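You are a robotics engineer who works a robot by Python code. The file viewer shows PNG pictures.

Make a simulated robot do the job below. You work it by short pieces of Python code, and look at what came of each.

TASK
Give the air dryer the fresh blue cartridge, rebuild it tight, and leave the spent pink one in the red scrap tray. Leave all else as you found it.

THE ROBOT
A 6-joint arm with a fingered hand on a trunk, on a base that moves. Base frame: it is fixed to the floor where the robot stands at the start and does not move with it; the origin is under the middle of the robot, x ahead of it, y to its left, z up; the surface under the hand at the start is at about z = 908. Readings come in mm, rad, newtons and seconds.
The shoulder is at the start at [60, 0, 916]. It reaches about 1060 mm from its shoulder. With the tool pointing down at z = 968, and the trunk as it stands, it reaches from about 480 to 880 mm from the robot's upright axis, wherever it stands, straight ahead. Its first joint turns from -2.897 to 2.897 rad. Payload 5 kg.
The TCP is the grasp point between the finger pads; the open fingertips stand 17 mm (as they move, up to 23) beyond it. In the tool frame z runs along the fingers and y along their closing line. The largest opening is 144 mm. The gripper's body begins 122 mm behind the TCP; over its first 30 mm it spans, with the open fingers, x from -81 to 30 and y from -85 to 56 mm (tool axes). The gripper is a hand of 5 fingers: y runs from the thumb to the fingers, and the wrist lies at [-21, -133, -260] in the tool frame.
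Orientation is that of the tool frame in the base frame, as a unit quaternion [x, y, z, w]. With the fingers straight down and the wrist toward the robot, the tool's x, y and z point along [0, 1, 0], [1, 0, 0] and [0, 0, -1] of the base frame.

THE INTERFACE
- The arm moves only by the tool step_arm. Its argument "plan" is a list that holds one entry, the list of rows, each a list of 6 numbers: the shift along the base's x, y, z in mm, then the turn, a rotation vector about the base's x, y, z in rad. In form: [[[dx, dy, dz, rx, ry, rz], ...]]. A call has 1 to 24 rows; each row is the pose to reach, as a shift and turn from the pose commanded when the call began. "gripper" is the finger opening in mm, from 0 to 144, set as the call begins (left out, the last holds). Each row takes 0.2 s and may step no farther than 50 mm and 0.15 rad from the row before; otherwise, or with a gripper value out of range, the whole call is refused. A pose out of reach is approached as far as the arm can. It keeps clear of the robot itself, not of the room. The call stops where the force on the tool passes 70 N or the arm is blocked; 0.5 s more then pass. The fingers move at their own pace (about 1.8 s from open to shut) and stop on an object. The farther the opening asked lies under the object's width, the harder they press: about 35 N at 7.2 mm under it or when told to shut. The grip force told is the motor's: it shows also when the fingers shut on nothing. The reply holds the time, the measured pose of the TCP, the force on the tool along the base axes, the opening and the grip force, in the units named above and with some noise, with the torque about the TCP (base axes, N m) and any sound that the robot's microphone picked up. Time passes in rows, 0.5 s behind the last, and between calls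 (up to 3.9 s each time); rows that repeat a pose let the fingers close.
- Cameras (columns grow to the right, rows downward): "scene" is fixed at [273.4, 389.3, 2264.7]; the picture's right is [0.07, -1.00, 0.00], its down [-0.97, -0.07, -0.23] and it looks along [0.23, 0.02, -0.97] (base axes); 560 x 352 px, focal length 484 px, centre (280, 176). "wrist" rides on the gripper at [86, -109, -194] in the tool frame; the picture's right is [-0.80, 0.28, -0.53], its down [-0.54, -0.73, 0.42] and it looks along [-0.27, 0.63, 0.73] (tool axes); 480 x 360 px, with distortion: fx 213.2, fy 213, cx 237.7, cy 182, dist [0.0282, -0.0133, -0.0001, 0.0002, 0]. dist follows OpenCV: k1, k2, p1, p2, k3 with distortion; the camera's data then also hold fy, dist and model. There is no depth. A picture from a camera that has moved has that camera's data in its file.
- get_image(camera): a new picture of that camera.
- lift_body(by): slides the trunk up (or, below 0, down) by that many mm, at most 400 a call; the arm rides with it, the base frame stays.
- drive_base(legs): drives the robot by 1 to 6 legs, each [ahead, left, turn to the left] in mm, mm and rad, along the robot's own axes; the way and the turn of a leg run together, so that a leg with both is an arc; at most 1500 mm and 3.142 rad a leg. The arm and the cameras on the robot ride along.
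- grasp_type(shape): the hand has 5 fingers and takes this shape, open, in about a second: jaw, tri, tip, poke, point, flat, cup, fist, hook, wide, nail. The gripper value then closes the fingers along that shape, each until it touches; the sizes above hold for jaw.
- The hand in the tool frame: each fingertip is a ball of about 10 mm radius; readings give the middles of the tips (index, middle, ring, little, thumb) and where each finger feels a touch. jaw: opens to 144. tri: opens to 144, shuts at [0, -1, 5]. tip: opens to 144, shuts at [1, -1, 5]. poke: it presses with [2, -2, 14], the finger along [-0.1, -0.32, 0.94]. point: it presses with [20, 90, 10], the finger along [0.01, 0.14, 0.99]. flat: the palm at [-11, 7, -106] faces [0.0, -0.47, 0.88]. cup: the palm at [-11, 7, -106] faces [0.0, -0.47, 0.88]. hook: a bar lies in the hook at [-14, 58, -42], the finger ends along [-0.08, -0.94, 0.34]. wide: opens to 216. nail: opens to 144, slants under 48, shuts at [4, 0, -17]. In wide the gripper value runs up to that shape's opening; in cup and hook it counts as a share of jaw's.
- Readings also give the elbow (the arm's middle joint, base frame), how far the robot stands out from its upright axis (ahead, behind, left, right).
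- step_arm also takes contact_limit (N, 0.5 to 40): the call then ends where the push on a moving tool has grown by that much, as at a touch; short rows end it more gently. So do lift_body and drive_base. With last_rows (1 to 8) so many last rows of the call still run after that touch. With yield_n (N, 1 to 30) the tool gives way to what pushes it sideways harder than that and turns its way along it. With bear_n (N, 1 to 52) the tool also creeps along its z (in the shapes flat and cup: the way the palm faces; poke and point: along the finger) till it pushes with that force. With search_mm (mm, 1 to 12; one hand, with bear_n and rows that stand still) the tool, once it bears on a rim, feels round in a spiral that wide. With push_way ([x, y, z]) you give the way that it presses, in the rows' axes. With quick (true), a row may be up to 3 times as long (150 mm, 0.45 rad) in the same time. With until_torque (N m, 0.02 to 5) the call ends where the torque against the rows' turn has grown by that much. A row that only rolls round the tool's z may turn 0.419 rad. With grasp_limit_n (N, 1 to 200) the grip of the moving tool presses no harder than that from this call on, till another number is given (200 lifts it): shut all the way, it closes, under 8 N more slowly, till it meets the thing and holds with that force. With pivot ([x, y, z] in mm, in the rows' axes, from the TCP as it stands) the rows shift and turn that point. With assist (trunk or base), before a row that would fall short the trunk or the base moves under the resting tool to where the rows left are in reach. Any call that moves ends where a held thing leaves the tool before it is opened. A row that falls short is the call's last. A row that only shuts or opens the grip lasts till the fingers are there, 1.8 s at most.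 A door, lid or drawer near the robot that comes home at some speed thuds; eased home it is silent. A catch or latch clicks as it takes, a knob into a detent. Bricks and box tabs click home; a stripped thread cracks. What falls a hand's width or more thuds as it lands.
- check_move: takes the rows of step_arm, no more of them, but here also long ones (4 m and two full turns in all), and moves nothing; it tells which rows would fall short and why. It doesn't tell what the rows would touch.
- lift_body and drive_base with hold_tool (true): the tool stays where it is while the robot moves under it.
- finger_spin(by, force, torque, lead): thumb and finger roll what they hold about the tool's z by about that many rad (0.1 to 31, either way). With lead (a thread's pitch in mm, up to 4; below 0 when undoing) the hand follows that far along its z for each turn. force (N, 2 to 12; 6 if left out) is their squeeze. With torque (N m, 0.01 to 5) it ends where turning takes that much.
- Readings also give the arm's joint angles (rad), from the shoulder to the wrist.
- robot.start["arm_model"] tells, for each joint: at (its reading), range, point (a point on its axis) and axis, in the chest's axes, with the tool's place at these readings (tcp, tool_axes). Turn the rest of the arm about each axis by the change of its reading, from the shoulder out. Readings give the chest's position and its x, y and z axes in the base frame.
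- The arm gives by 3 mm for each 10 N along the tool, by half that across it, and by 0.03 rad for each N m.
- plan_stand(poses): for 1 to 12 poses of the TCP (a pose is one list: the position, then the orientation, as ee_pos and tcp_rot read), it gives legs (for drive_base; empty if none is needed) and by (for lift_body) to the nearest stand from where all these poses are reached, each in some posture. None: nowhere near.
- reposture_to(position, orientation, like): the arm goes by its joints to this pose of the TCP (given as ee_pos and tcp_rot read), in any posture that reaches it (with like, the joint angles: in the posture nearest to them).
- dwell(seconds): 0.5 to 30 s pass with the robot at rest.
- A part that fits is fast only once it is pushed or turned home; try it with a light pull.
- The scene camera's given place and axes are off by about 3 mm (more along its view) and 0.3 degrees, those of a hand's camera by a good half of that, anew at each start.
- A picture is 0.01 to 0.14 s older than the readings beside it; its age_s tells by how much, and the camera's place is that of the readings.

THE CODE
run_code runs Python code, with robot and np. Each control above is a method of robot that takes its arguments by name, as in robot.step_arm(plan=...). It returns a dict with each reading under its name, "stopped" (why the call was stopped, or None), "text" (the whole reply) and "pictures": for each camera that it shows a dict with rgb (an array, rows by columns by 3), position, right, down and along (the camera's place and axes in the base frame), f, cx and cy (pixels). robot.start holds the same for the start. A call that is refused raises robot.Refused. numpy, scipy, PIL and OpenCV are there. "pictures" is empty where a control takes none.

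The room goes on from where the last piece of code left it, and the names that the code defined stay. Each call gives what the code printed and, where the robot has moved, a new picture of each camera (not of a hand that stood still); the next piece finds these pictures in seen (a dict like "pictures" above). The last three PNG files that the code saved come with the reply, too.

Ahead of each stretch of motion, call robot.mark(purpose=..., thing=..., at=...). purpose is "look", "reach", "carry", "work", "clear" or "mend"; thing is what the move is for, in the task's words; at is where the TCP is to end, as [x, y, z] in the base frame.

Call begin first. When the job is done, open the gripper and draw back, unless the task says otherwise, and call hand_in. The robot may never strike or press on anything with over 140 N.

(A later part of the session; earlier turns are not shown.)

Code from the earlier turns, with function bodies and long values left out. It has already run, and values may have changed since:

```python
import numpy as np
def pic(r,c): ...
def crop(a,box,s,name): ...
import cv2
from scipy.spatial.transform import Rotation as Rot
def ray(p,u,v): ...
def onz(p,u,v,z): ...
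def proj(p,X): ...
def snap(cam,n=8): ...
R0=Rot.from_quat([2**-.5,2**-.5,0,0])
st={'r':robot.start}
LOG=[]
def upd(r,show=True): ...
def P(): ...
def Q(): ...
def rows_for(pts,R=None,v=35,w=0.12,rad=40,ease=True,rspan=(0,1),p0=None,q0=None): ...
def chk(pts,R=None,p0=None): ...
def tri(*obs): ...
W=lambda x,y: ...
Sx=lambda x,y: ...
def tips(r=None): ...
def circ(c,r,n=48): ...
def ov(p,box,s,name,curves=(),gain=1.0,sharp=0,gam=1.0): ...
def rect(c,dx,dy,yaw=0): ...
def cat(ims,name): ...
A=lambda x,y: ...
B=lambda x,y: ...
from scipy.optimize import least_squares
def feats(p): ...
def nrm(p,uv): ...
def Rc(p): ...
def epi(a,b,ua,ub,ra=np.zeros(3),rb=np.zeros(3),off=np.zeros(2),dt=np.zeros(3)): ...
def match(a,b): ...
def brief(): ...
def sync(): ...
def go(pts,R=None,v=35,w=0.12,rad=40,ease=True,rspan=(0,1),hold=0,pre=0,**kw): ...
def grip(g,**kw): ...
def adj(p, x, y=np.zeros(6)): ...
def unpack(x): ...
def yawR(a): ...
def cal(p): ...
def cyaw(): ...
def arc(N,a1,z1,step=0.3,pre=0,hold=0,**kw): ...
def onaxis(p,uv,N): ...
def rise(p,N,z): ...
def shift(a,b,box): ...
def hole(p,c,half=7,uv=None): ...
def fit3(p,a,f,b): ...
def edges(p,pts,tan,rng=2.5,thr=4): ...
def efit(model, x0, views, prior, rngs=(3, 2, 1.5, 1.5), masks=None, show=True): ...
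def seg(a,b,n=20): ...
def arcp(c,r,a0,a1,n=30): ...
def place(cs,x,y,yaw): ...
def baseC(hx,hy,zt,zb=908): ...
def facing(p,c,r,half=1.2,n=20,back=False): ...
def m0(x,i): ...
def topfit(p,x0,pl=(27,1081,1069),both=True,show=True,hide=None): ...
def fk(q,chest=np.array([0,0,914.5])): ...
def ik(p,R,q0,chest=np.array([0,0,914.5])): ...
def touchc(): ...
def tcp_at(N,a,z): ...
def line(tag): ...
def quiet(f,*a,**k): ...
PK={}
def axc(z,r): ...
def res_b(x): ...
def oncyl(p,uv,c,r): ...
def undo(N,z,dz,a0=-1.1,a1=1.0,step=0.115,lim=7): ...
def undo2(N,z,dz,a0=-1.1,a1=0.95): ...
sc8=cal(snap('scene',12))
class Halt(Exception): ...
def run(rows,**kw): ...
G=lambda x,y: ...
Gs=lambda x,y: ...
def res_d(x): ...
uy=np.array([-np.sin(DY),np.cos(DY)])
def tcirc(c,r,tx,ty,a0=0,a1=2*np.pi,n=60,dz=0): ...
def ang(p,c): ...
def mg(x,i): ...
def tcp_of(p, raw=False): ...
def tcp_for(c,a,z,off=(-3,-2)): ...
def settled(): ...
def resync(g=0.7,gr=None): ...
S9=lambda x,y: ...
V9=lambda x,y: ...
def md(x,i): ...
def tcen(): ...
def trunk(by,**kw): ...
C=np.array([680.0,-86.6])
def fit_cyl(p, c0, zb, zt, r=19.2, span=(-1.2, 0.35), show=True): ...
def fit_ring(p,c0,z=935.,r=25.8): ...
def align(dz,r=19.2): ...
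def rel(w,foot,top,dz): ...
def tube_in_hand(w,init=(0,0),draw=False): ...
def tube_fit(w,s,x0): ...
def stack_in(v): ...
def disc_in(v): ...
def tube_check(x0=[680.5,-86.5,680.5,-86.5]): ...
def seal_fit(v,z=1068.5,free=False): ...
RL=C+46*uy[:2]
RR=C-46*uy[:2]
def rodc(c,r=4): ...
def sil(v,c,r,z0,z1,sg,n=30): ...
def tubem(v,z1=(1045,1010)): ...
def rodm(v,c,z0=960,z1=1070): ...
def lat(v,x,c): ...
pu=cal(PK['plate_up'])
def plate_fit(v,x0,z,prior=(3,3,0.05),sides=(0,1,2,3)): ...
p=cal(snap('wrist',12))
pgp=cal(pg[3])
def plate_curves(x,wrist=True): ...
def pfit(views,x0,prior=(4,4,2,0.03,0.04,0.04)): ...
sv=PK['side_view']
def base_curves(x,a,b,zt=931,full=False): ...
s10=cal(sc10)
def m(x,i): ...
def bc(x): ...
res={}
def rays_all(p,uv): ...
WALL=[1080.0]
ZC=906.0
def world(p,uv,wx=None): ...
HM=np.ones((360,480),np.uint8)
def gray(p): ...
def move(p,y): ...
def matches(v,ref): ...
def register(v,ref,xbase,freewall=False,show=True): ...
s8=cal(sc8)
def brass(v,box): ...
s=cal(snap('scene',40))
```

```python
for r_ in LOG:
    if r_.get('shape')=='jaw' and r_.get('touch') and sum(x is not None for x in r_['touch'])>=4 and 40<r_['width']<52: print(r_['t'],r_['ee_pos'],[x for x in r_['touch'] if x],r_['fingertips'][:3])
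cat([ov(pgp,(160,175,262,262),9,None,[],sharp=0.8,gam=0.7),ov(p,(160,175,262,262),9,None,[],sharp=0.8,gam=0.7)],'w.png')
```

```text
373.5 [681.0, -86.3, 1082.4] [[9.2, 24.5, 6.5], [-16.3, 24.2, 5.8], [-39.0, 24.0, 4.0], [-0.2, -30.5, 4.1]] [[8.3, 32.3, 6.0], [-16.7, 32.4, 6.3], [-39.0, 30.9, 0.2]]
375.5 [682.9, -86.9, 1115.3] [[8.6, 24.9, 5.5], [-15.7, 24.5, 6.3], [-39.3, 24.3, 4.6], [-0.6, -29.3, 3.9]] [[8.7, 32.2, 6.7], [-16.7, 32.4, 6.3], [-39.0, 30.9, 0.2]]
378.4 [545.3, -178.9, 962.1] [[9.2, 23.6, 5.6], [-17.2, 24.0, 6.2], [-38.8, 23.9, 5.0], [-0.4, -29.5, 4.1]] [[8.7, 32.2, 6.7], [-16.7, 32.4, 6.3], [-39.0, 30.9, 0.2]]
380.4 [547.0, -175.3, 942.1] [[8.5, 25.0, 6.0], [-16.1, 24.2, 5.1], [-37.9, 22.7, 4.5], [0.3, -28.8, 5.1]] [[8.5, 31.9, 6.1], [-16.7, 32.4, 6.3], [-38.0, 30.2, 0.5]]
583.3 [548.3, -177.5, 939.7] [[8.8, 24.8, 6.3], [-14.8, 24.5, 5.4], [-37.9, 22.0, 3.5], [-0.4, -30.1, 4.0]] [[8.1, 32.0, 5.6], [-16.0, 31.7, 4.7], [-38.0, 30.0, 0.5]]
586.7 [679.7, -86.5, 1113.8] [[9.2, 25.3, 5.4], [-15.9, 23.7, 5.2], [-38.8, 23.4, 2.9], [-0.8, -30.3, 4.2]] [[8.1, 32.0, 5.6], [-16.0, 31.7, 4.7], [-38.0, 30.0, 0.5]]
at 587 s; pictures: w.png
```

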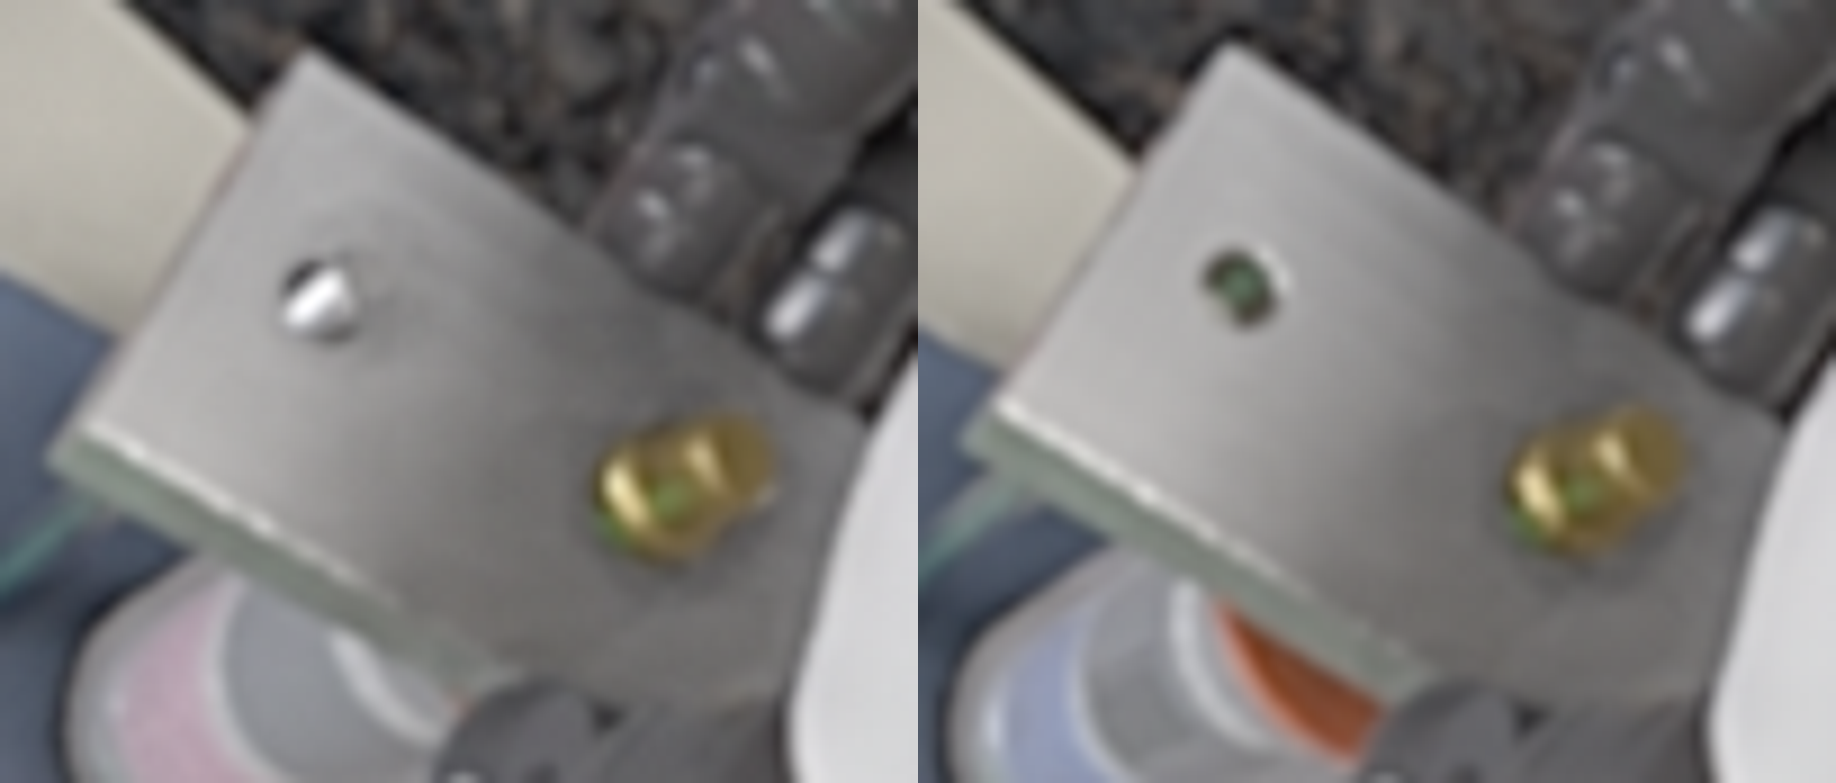

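```python
def pc(x,wrist,o):
    Rp=Rot.from_rotvec([0,0,x[3]])*Rot.from_rotvec([x[4],x[5],0]); c=np.array(x[:3]); T=lambda q:Rp.apply(q)+c
    a,b=27.4,62
    if wrist:
        cs=[seg([a+o[0],b-3,0],[a+o[0],14,0],35),seg([a+o[0],-5,0],[a+o[0],-9,0],5),seg([a-3,b+o[1],-12],[-a+6,b+o[1],-12],30),seg([-a+o[2],b-3,0],[-a+o[2],18,0],30),seg([-a+o[3],b-4,-12],[-a+o[3],2,-12],35)]
    else:
        cs=[seg([a+o[0],b-3,0],[a+o[0],38,0],12),seg([a+o[0],-1,0],[a+o[0],-5,0],4),seg([a+o[0],-23,0],[a+o[0],-30,0],5),seg([a-3,b+o[1],0],[-a+3,b+o[1],0],25),seg([-a+o[2],b-3,0],[-a+o[2],10,0],25)]
    return [T(q) for q in cs]
xg=np.array([682.3,-86.0,1081,0.218,0,0]); x8=np.array([678.67,-85.56,1081,0.218,0,0])
ow=efit(lambda y,i:pc([*xg[:3],y[4],0,0],True,y),[0,1,0,0,0.218],[pgp],[3,3,3,3,0.01],rngs=(2,1.5,1))
os_=efit(lambda y,i:pc([*x8[:3],y[3],0,0],False,y),[0,0,0,0.218],[s8],[3,3,3,0.01],rngs=(1.5,1.2,1))
pw,_=register(p,pgp,res['g1'])
def mm(x,i):
    if i==0: return pc([*(xg[:3]+x[:3]),ow[4]+x[3],x[4],x[5]],True,ow)
    return pc([*(x8[:3]+x[:3]),os_[3]+x[3],x[4],x[5]],False,os_)
d=efit(mm,[-2,-1,30,-0.045,0,0.06],[pw,s],[4,4,3,0.1,0.1,0.15],rngs=(2,1.5,1.2,1))
d2=efit(mm,[-2,-1,30,-0.045,0,0.06],[pw],[4,4,3,0.1,0.1,0.15],rngs=(2,1.5,1.2,1))
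def holes(x,x0): 
    Rp=Rot.from_rotvec([0,0,0.218+x[3]])*Rot.from_rotvec([x[4],x[5],0]); return [Rp.apply(arcp([0,k*46,0],4.4,0,6.29))+x0[:3]+x[:3] for k in (1,-1)]
cat([ov(pgp,(160,175,262,262),9,None,pc([*xg[:3],ow[4],0,0],True,ow)+holes(np.zeros(6),xg)[:1],sharp=0.8,gam=0.7),ov(pw,(160,175,262,262),9,None,mm(d,0)+holes(d,xg)[:1],sharp=0.8,gam=0.7)],'w.png')
cat([ov(s8,(445,118,505,158),15,None,pc([*x8[:3],os_[3],0,0],False,os_)+holes(np.zeros(6),x8),sharp=0.5),ov(s,(445,118,505,158),15,None,mm(d,1)+holes(d,x8),sharp=0.5,gam=0.7)],'w2.png')
```

```text
fit [0.094, 0.427, -0.014, -0.133, 0.2] n [112] med px 0.11
fit [-2.298, -0.069, -0.044, 0.21] n [66] med px 0.11
n 299 110 rot [-0.0017, 0.0019, 0.0004] shift [ 1.8 -0.5  0.2  0. ] med 0.17
fit [-2.379, -1.119, 29.475, -0.032, 0.007, 0.004] n [104, 37] med px 0.1
fit [-2.39, -2.212, 29.888, -0.027, 0.017, 0.011] n [110] med px 0.08
at 587 s; pictures: w.png, w2.png
```

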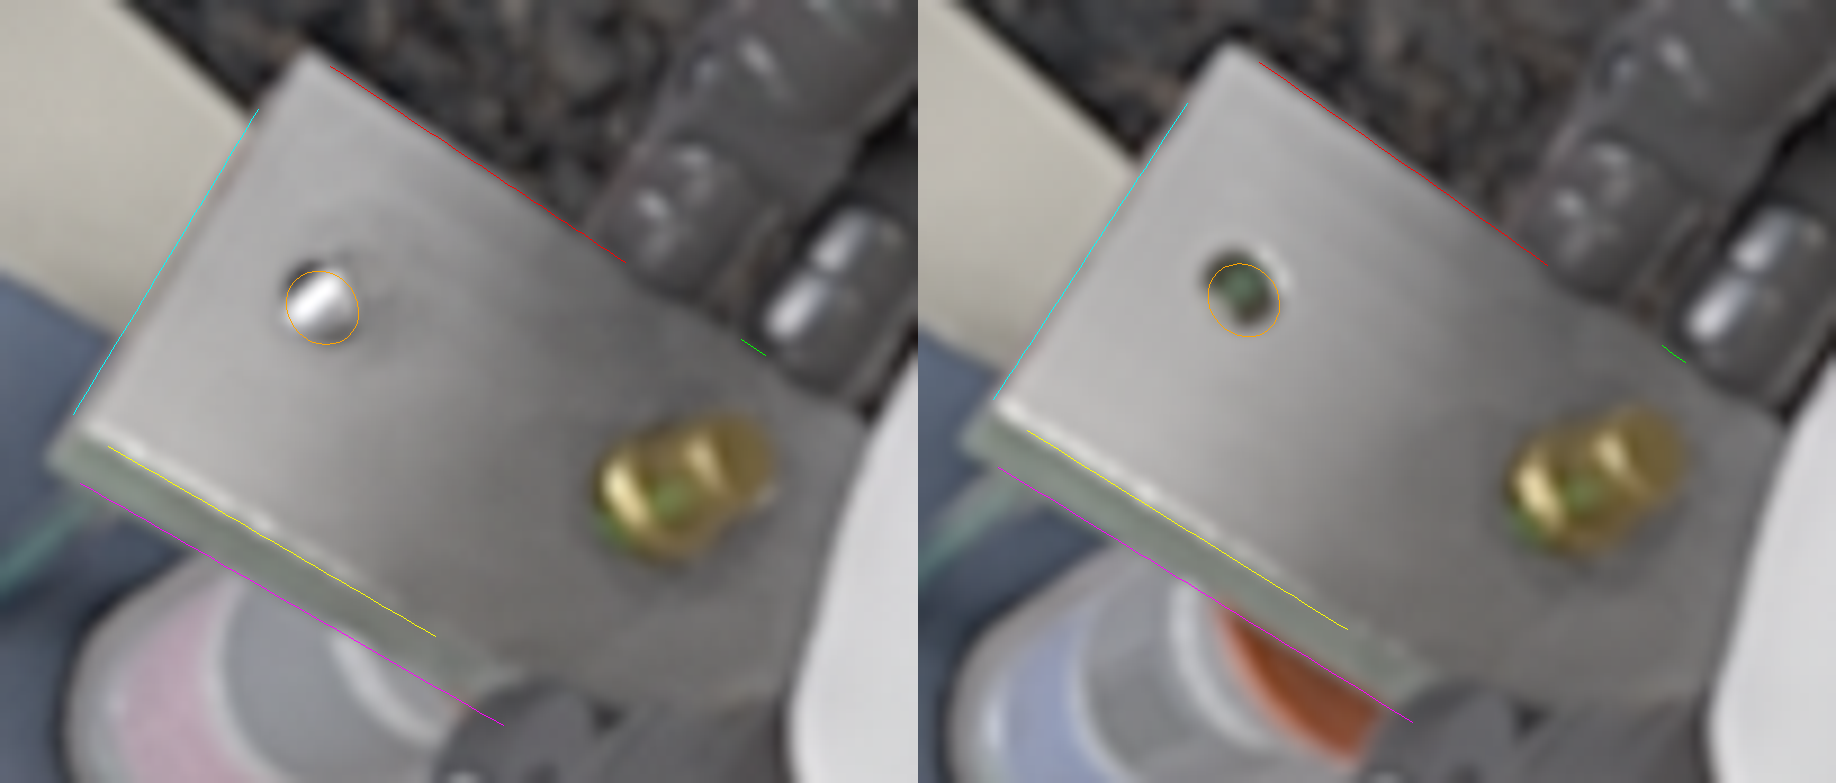

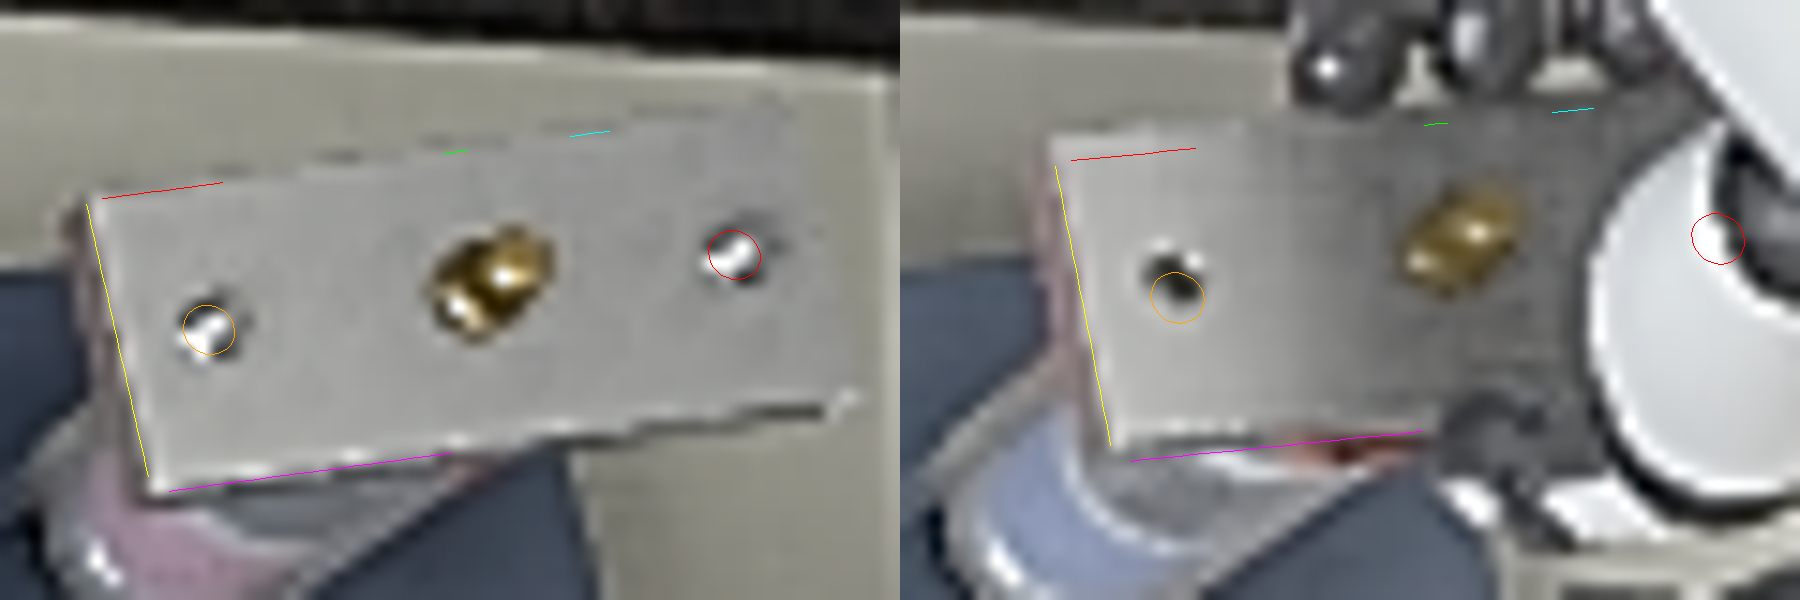

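```python
print(st['cp'])
r=go([st['cp']+[1.5,0.3,-6.5]],yawR(0.215+0.048),v=3,w=0.02,hold=1)
p=cal(snap('wrist',12)); s=cal(snap('scene',30))
pw,_=register(p,pgp,res['g1']); print(tcp_of(pw)[0])
d2=efit(mm,[-1,-1,23,0.015,0,0.0],[pw],[4,4,3,0.1,0.03,0.03],rngs=(2,1.5,1.2,1))
ds=efit(lambda x,i:mm(x,1),[1.3,0,d2[2],0,0,0.0],[s],[4,4,0.01,0.1,0.001,0.001],rngs=(1.5,1.2,1))
cat([ov(pw,(160,175,262,262),9,None,mm(d2,0)+holes(d2,xg)[:1],sharp=0.8,gam=0.7),ov(s,(445,118,505,158),15,None,mm(ds,1)+holes(ds,x8)+[seg([*RL,931],[*RL,1105])],sharp=0.5,gam=0.7)],'w.png')
```

```text
[ 680.8  -86.2 1114. ]
t 587.9 pos [ 681.8  -88.4 1106.1] err [-0.5 -2.5 -1.4] rv [0.0, 0.0, 0.264] F [0.3, 0.9, -2.1] T [-0.01, 0.03, 0.0] w 44.7 gf 13.8 touch [(0, [8.8, 25.0, 6.3]), (1, [-14.5, 24.0, 5.5]), (2, [-39.5, 23.1, 4.6]), (4, [-0.9, -29.1, 5.0])]  {}
n 311 115 rot [-0.0011, 0.0018, -0.001] shift [ 2.8 -1.2 -1.6  0. ] med 0.19
[ 685.7  -86.9 1105.9]
fit [0.598, -1.06, 22.577, 0.035, 0.057, 0.023] n [116] med px 0.07
fit [4.553, -1.943, 22.577, 0.023, 0.0, -0.0] n [59] med px 0.12
at 588 s; pictures: scene, wrist, w.png
```

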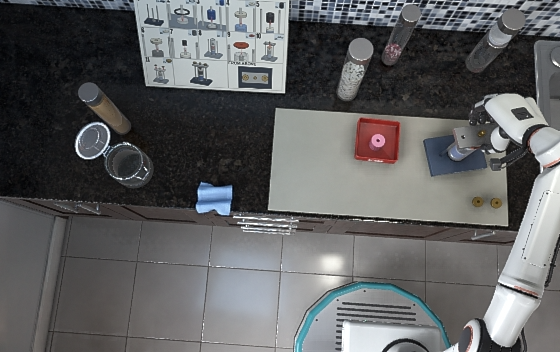

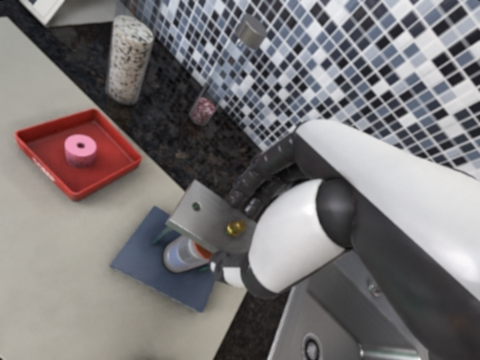

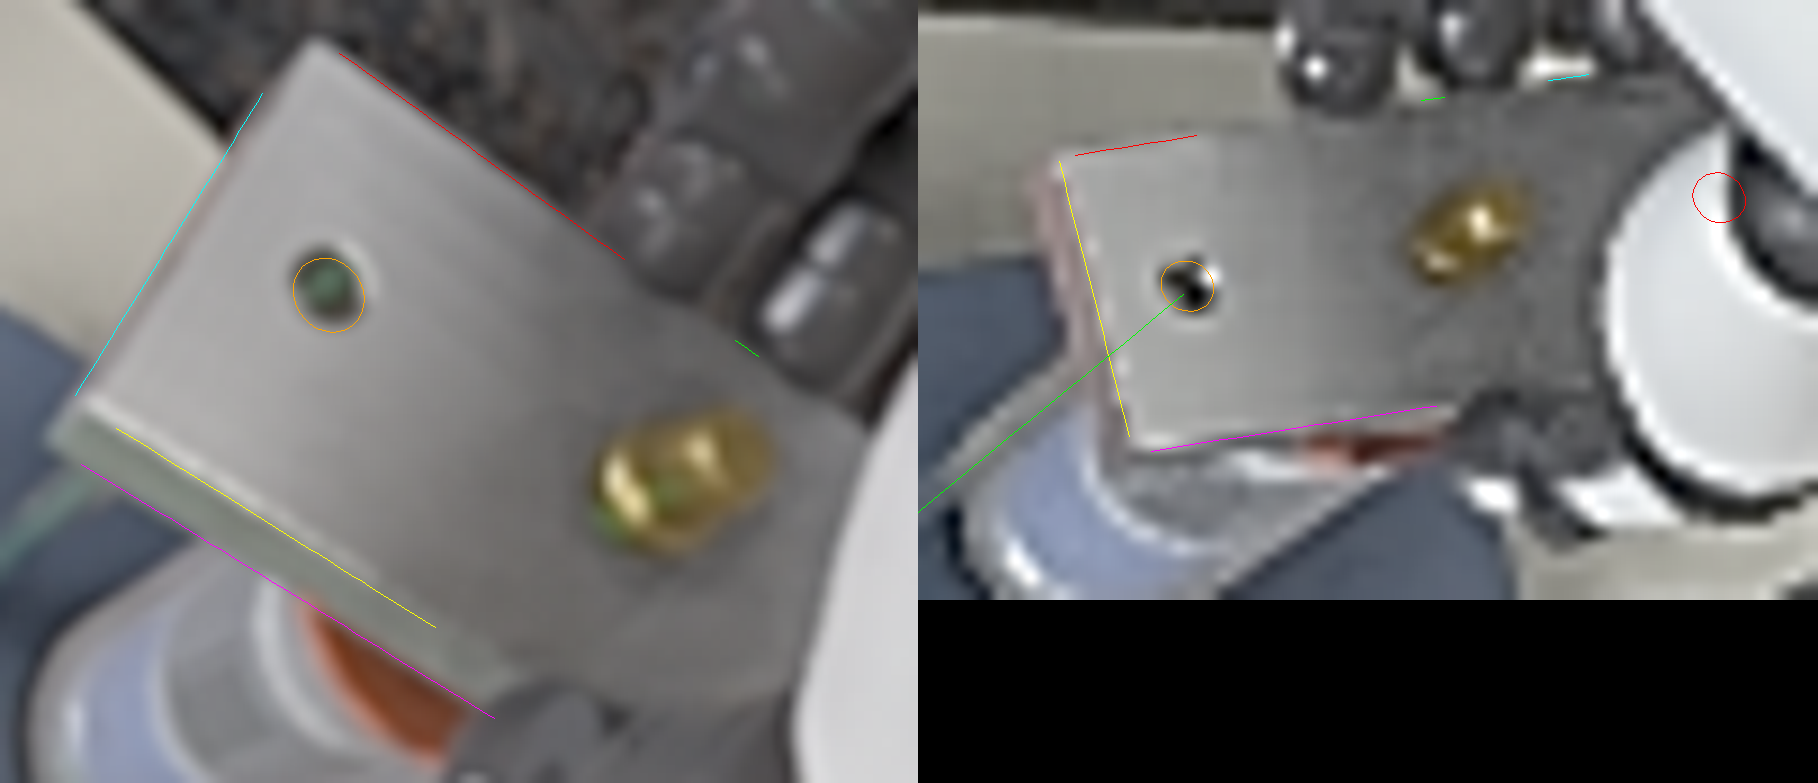

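```python
print([ (r_['t'],r_['ft_force']) for r_ in LOG if 369<r_['t']<376])
def dark(v,uv,h=3):
    u,w=uv; g=v['rgb'].mean(2)
    for it in range(4):
        x0,y0=int(round(u))-h-1,int(round(w))-h-1; a=g[y0:y0+2*h+2,x0:x0+2*h+2]; yy,xx=np.mgrid[y0:y0+2*h+2,x0:x0+2*h+2]+0.5
        m=(xx-u)**2+(yy-w)**2<(h+0.5)**2; ref=np.percentile(a[m],70); wv=np.clip(ref*0.95-a,0,None)*m; u,w=(wv*xx).sum()/wv.sum(),(wv*yy).sum()/wv.sum()
    return u,w
hs=dark(s,(445+269/15,118+286/15)); hw=dark(pw,(160+327/9,175+285/9),6)
for z in (1102,1104,1106):
    print(z,'scene hole',onz(s,*hs,z),'fit',onz(s,*brass(s,(475,127,490,140)),z+8),' wrist hole',onz(pw,*hw,z))
print('s8 fit',onz(s8,*brass(s8,(470,130,486,144)),1089))
# rod tips in the scene, as seen with the plate off
def bright(v,box):
    x0,y0,x1,y1=box; a=v['rgb'][y0:y1,x0:x1].mean(2); w=np.clip(a-0.7*a.max(),0,None); yy,xx=np.mgrid[y0:y1,x0:x1]+0.5; return (w*xx).sum()/w.sum(),(w*yy).sum()/w.sum()
for c in (RL,RR):
    x,_=rodm(s10,c,1000 if c is RR else 960,1065 if c is RR else 1020); print('rod',x,lat(s10,x,c))
# rods in the registered hand-camera pictures
ti,_=register(PK['tube_in'],pgp,res['g1'],show=False); svr,_=register(sv,pgp,res['g1'],show=False)
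cat([ov(ti,(175,205,205,235),25,None,[circ([*(res['g1'][:2]+46*uy[:2]),1089],3),seg([*(res['g1'][:2]+46*uy[:2]),931],[*(res['g1'][:2]+46*uy[:2]),1089])],sharp=1,gam=0.8),ov(ti,(228,242,258,272),25,None,[circ([*(res['g1'][:2]-46*uy[:2]),1089],3),seg([*(res['g1'][:2]-46*uy[:2]),931],[*(res['g1'][:2]-46*uy[:2]),1089])],sharp=1,gam=0.8)],'w.png')
Cg=res['g1'][:2]
ov(svr,(150,0,340,160),7,'w2.png',[seg([*(Cg+k*46*uy[:2]),931],[*(Cg+k*46*uy[:2]),1089]) for k in (1,-1)]+[circ([*Cg,1068.5],26.4)],sharp=1)
```

```text
[(369.9, [0.9, 0.6, 1.1]), (372.0, [-0.8, 0.4, 0.2]), (373.5, [-0.8, -1.3, 0.8]), (375.5, [-0.9, 0.0, -2.2])]
1102 scene hole [ 672.8  -44.2 1102. ] fit [ 682.6  -87.7 1110. ]  wrist hole [ 674.2  -42.3 1102. ]
1104 scene hole [ 672.1  -43.4 1104. ] fit [ 681.9  -86.9 1112. ]  wrist hole [ 673.1  -42.1 1104. ]
1106 scene hole [ 671.4  -42.7 1106. ] fit [ 681.2  -86.1 1114. ]  wrist hole [ 671.9  -42.  1106. ]
s8 fit [ 678.5  -86.2 1089. ]
rod [669.7 -42.1   4. ] [-0.  -0.7]
rod [ 689.7 -131.6    3.6] [ 0.  -0.1]
at 588 s; pictures: w.png, w2.png
```

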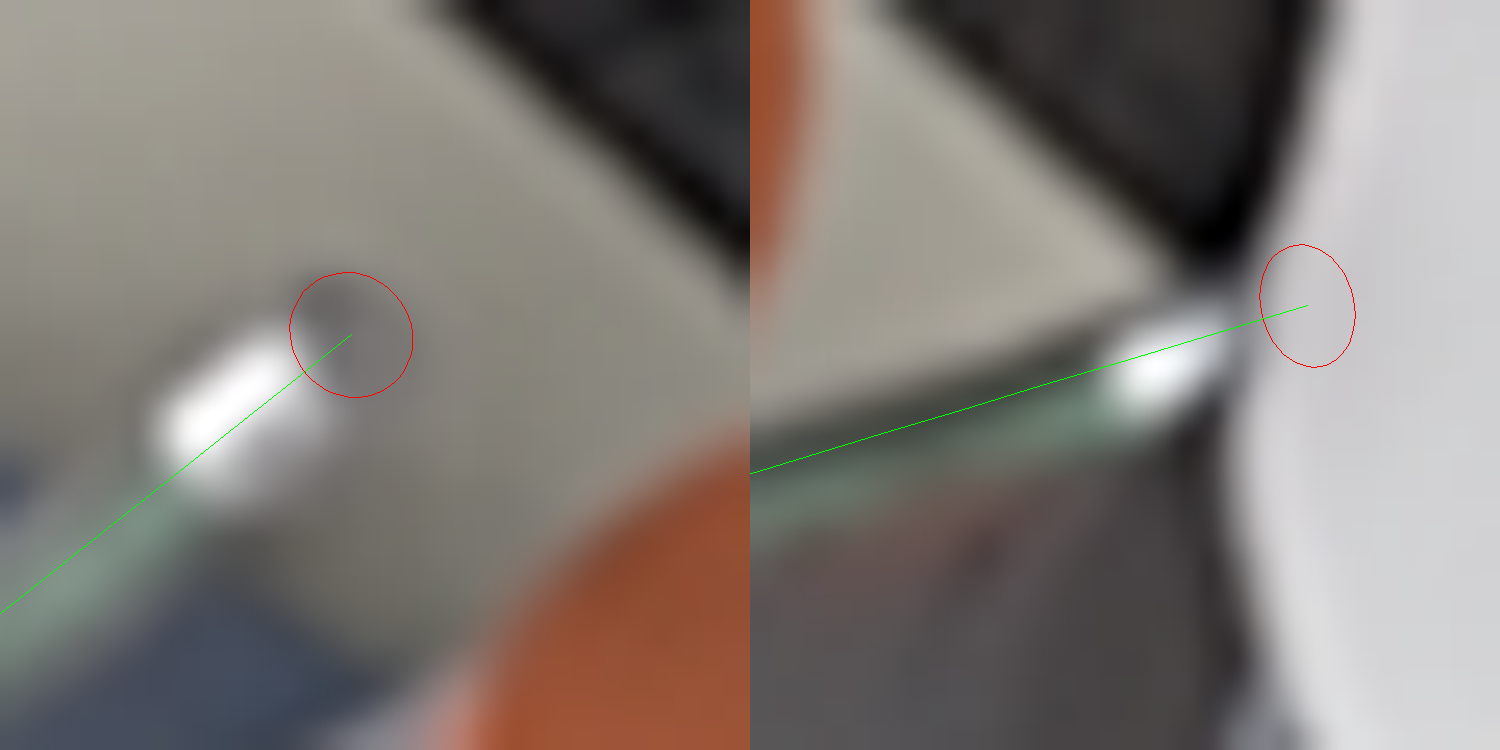

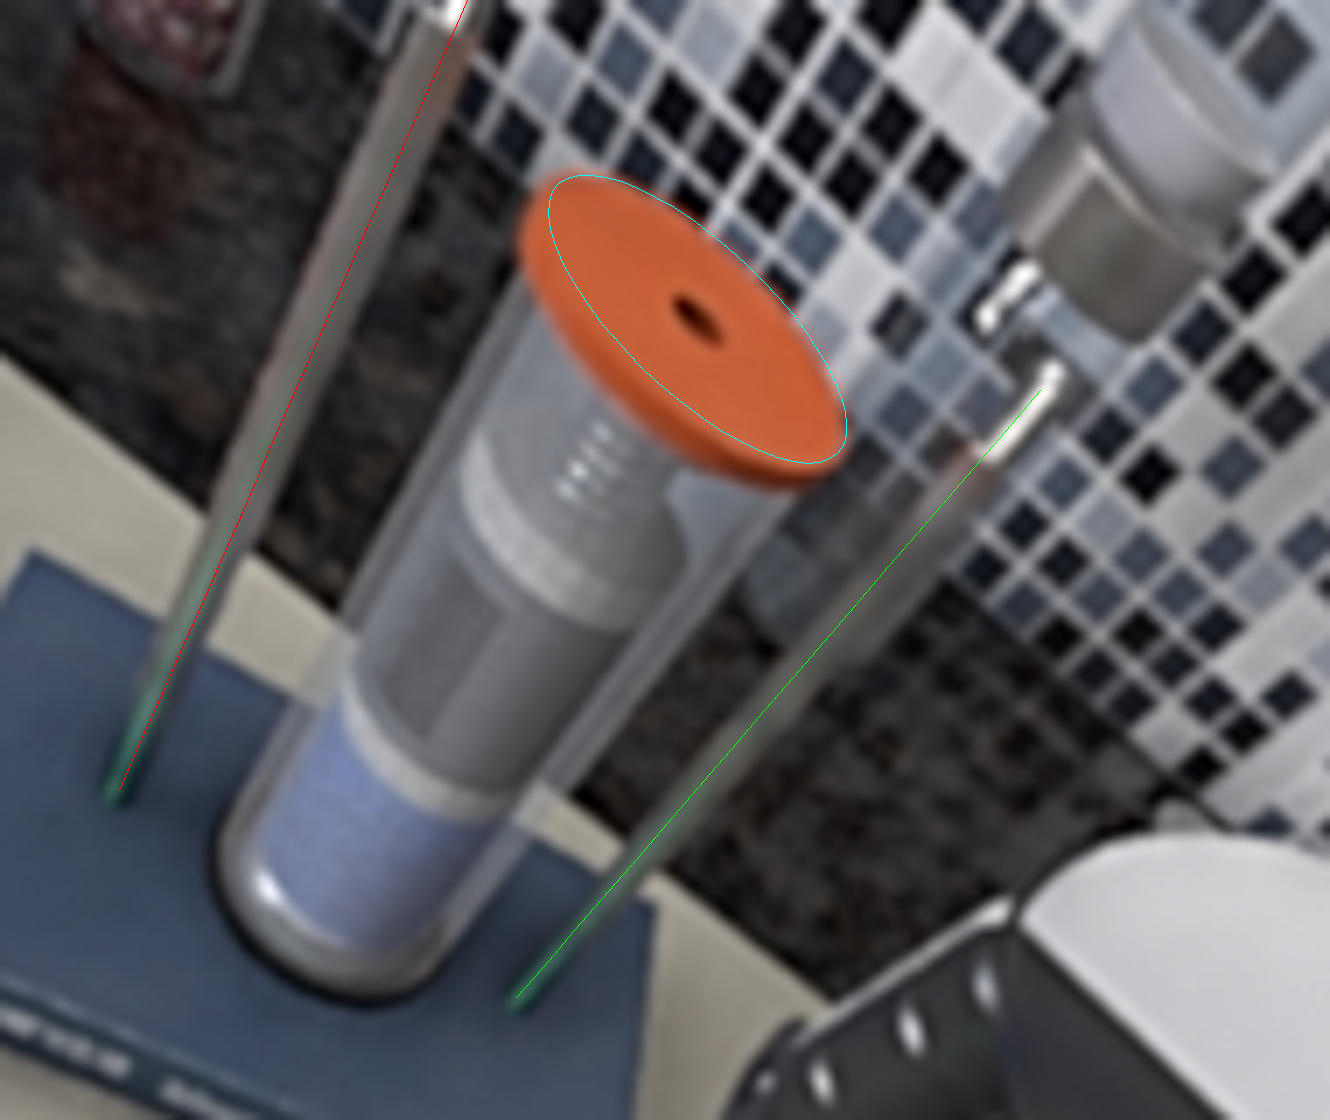

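```python
r=go([st['cp']+[-0.8,1.0,-0.3]],yawR(0.215+0.032),v=3,w=0.02,hold=1)
def plate_check():
    global p,s,pw
    p=cal(snap('wrist',12)); s=cal(snap('scene',30))
    pw,_=register(p,pgp,res['g1'],show=False); t,Rt=tcp_of(pw); print(t,(Rt*R0.inv()).as_rotvec().round(4).tolist()); z=t[2]-2
    d2=efit(mm,[0,-1,z-1081,0.015,0,0.0],[pw],[4,4,1,0.1,0.02,0.02],rngs=(2,1.5,1.2,1))
    ds=efit(lambda x,i:mm(x,1),[3,-1,z-1081,0,0,0.0],[s],[4,4,0.01,0.1,0.001,0.001],rngs=(1.5,1.2,1))
    hs=dark(s,proj(s,[*RL,z])[0]); hw=dark(pw,(160+327/9,175+285/9),6)
    a=onz(s,*hs,z)[:2]-RL; b=onz(s,*brass(s,(473,127,490,142)),z+8)[:2]-C; c=onz(pw,*hw,z)[:2]-(Cg+46*uy[:2])
    print('scene hole',a,round(a@[.73,.68],2),'fitting',b,round(b@[.76,.65],2),'wrist hole',c)
    cat([ov(pw,(160,175,262,262),9,None,mm(d2,0)+[circ([*(Cg+46*uy[:2]),z],4.4)],sharp=0.8,gam=0.7),ov(s,(445,118,505,158),15,None,mm(ds,1)+[circ([*RL,z],4.4)],sharp=0.5,gam=0.7)],'w.png')
plate_check()
```

```text
t 588.6 pos [ 681.8  -86.5 1107.1] err [ 0.3 -1.6 -0.1] rv [0.001, 0.001, 0.251] F [0.4, 0.2, -3.5] T [0.01, -0.01, 0.0] w 44.7 gf 14.6 touch [(0, [9.2, 25.4, 6.2]), (1, [-15.5, 23.5, 6.4]), (2, [-39.0, 23.6, 5.4]), (4, [-1.3, -29.1, 4.9])]  {}
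[ 684.4  -86.  1106.4] [-0.0021, 0.0021, 0.2514]
fit [-0.743, -0.168, 23.399, 0.029, 0.059, 0.027] n [115] med px 0.07
fit [3.405, -0.916, 23.449, 0.019, 0.0, 0.0] n [55] med px 0.09
scene hole [ 1.2 -0.7] 0.41 fitting [0.8 0.6] 1.02 wrist hole [-1.8 -0. ]
at 589 s; pictures: scene, wrist, w.png
```

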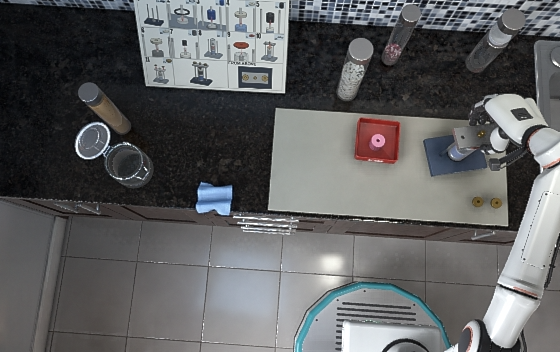

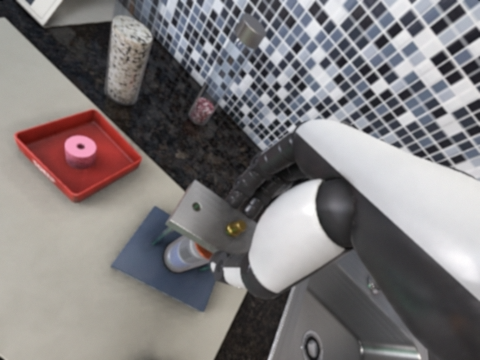

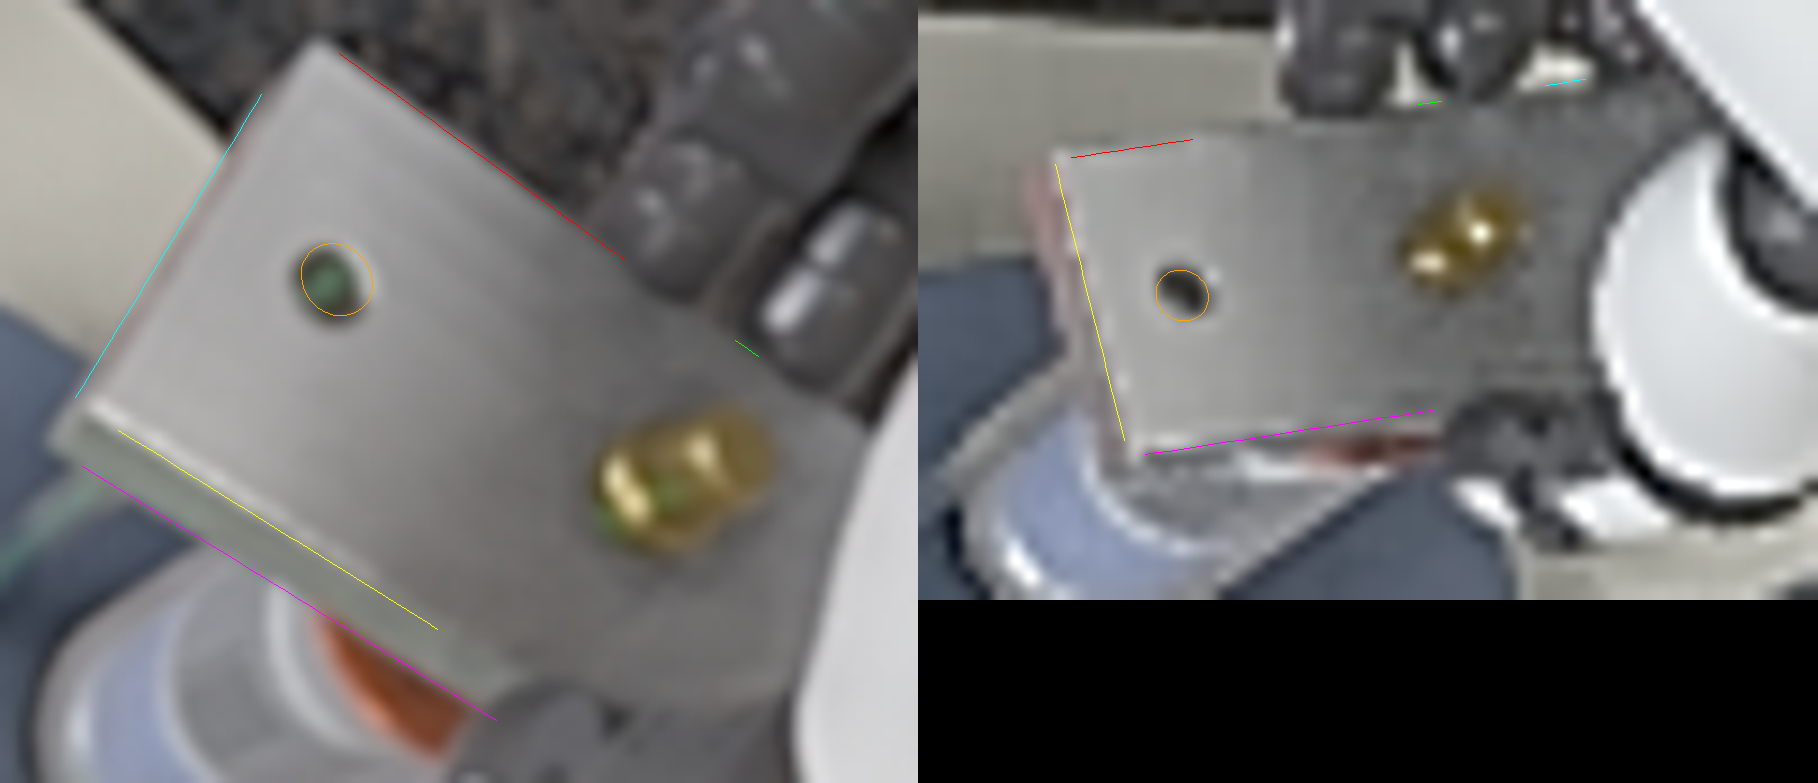

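```python
r=trunk(-28,contact_limit=4)
if r['stopped']: sync()
print(r['ft_torque'])
p=cal(snap('wrist',12)); s=cal(snap('scene',16)); pw,_=register(p,pgp,res['g1']); print(tcp_of(pw)[0])
cat([ov(pw,(160,175,262,262),9,None,[],sharp=0.8,gam=0.7),ov(s,(445,118,505,158),15,None,[],sharp=0.5,gam=0.7)],'w.png')
```

```text
trunk t 591.0 dz -26.0 pos [ 681.8  -86.6 1084.5] moved [  0.   -0.1 -22.6] F [-0.3, -0.8, -0.5] w 45.5 gf 13.7 touch [(0, [9.2, 25.4, 5.8]), (1, [-15.1, 24.0, 5.7]), (2, [-38.5, 23.0, 5.1]), (4, [0.3, -29.2, 4.2])] the force on the tool changed by as much as was asked; the commanded pose is now the measured one [-302.0, 288.0]
[-0.03, -0.05, -0.01]
n 415 111 rot [-0.0024, -0.0, -0.0008] shift [ 2.7 -0.3 -0.5  0. ] med 0.19
[ 685.5  -86.3 1084.1]
at 591 s; pictures: scene, wrist, w.png
```

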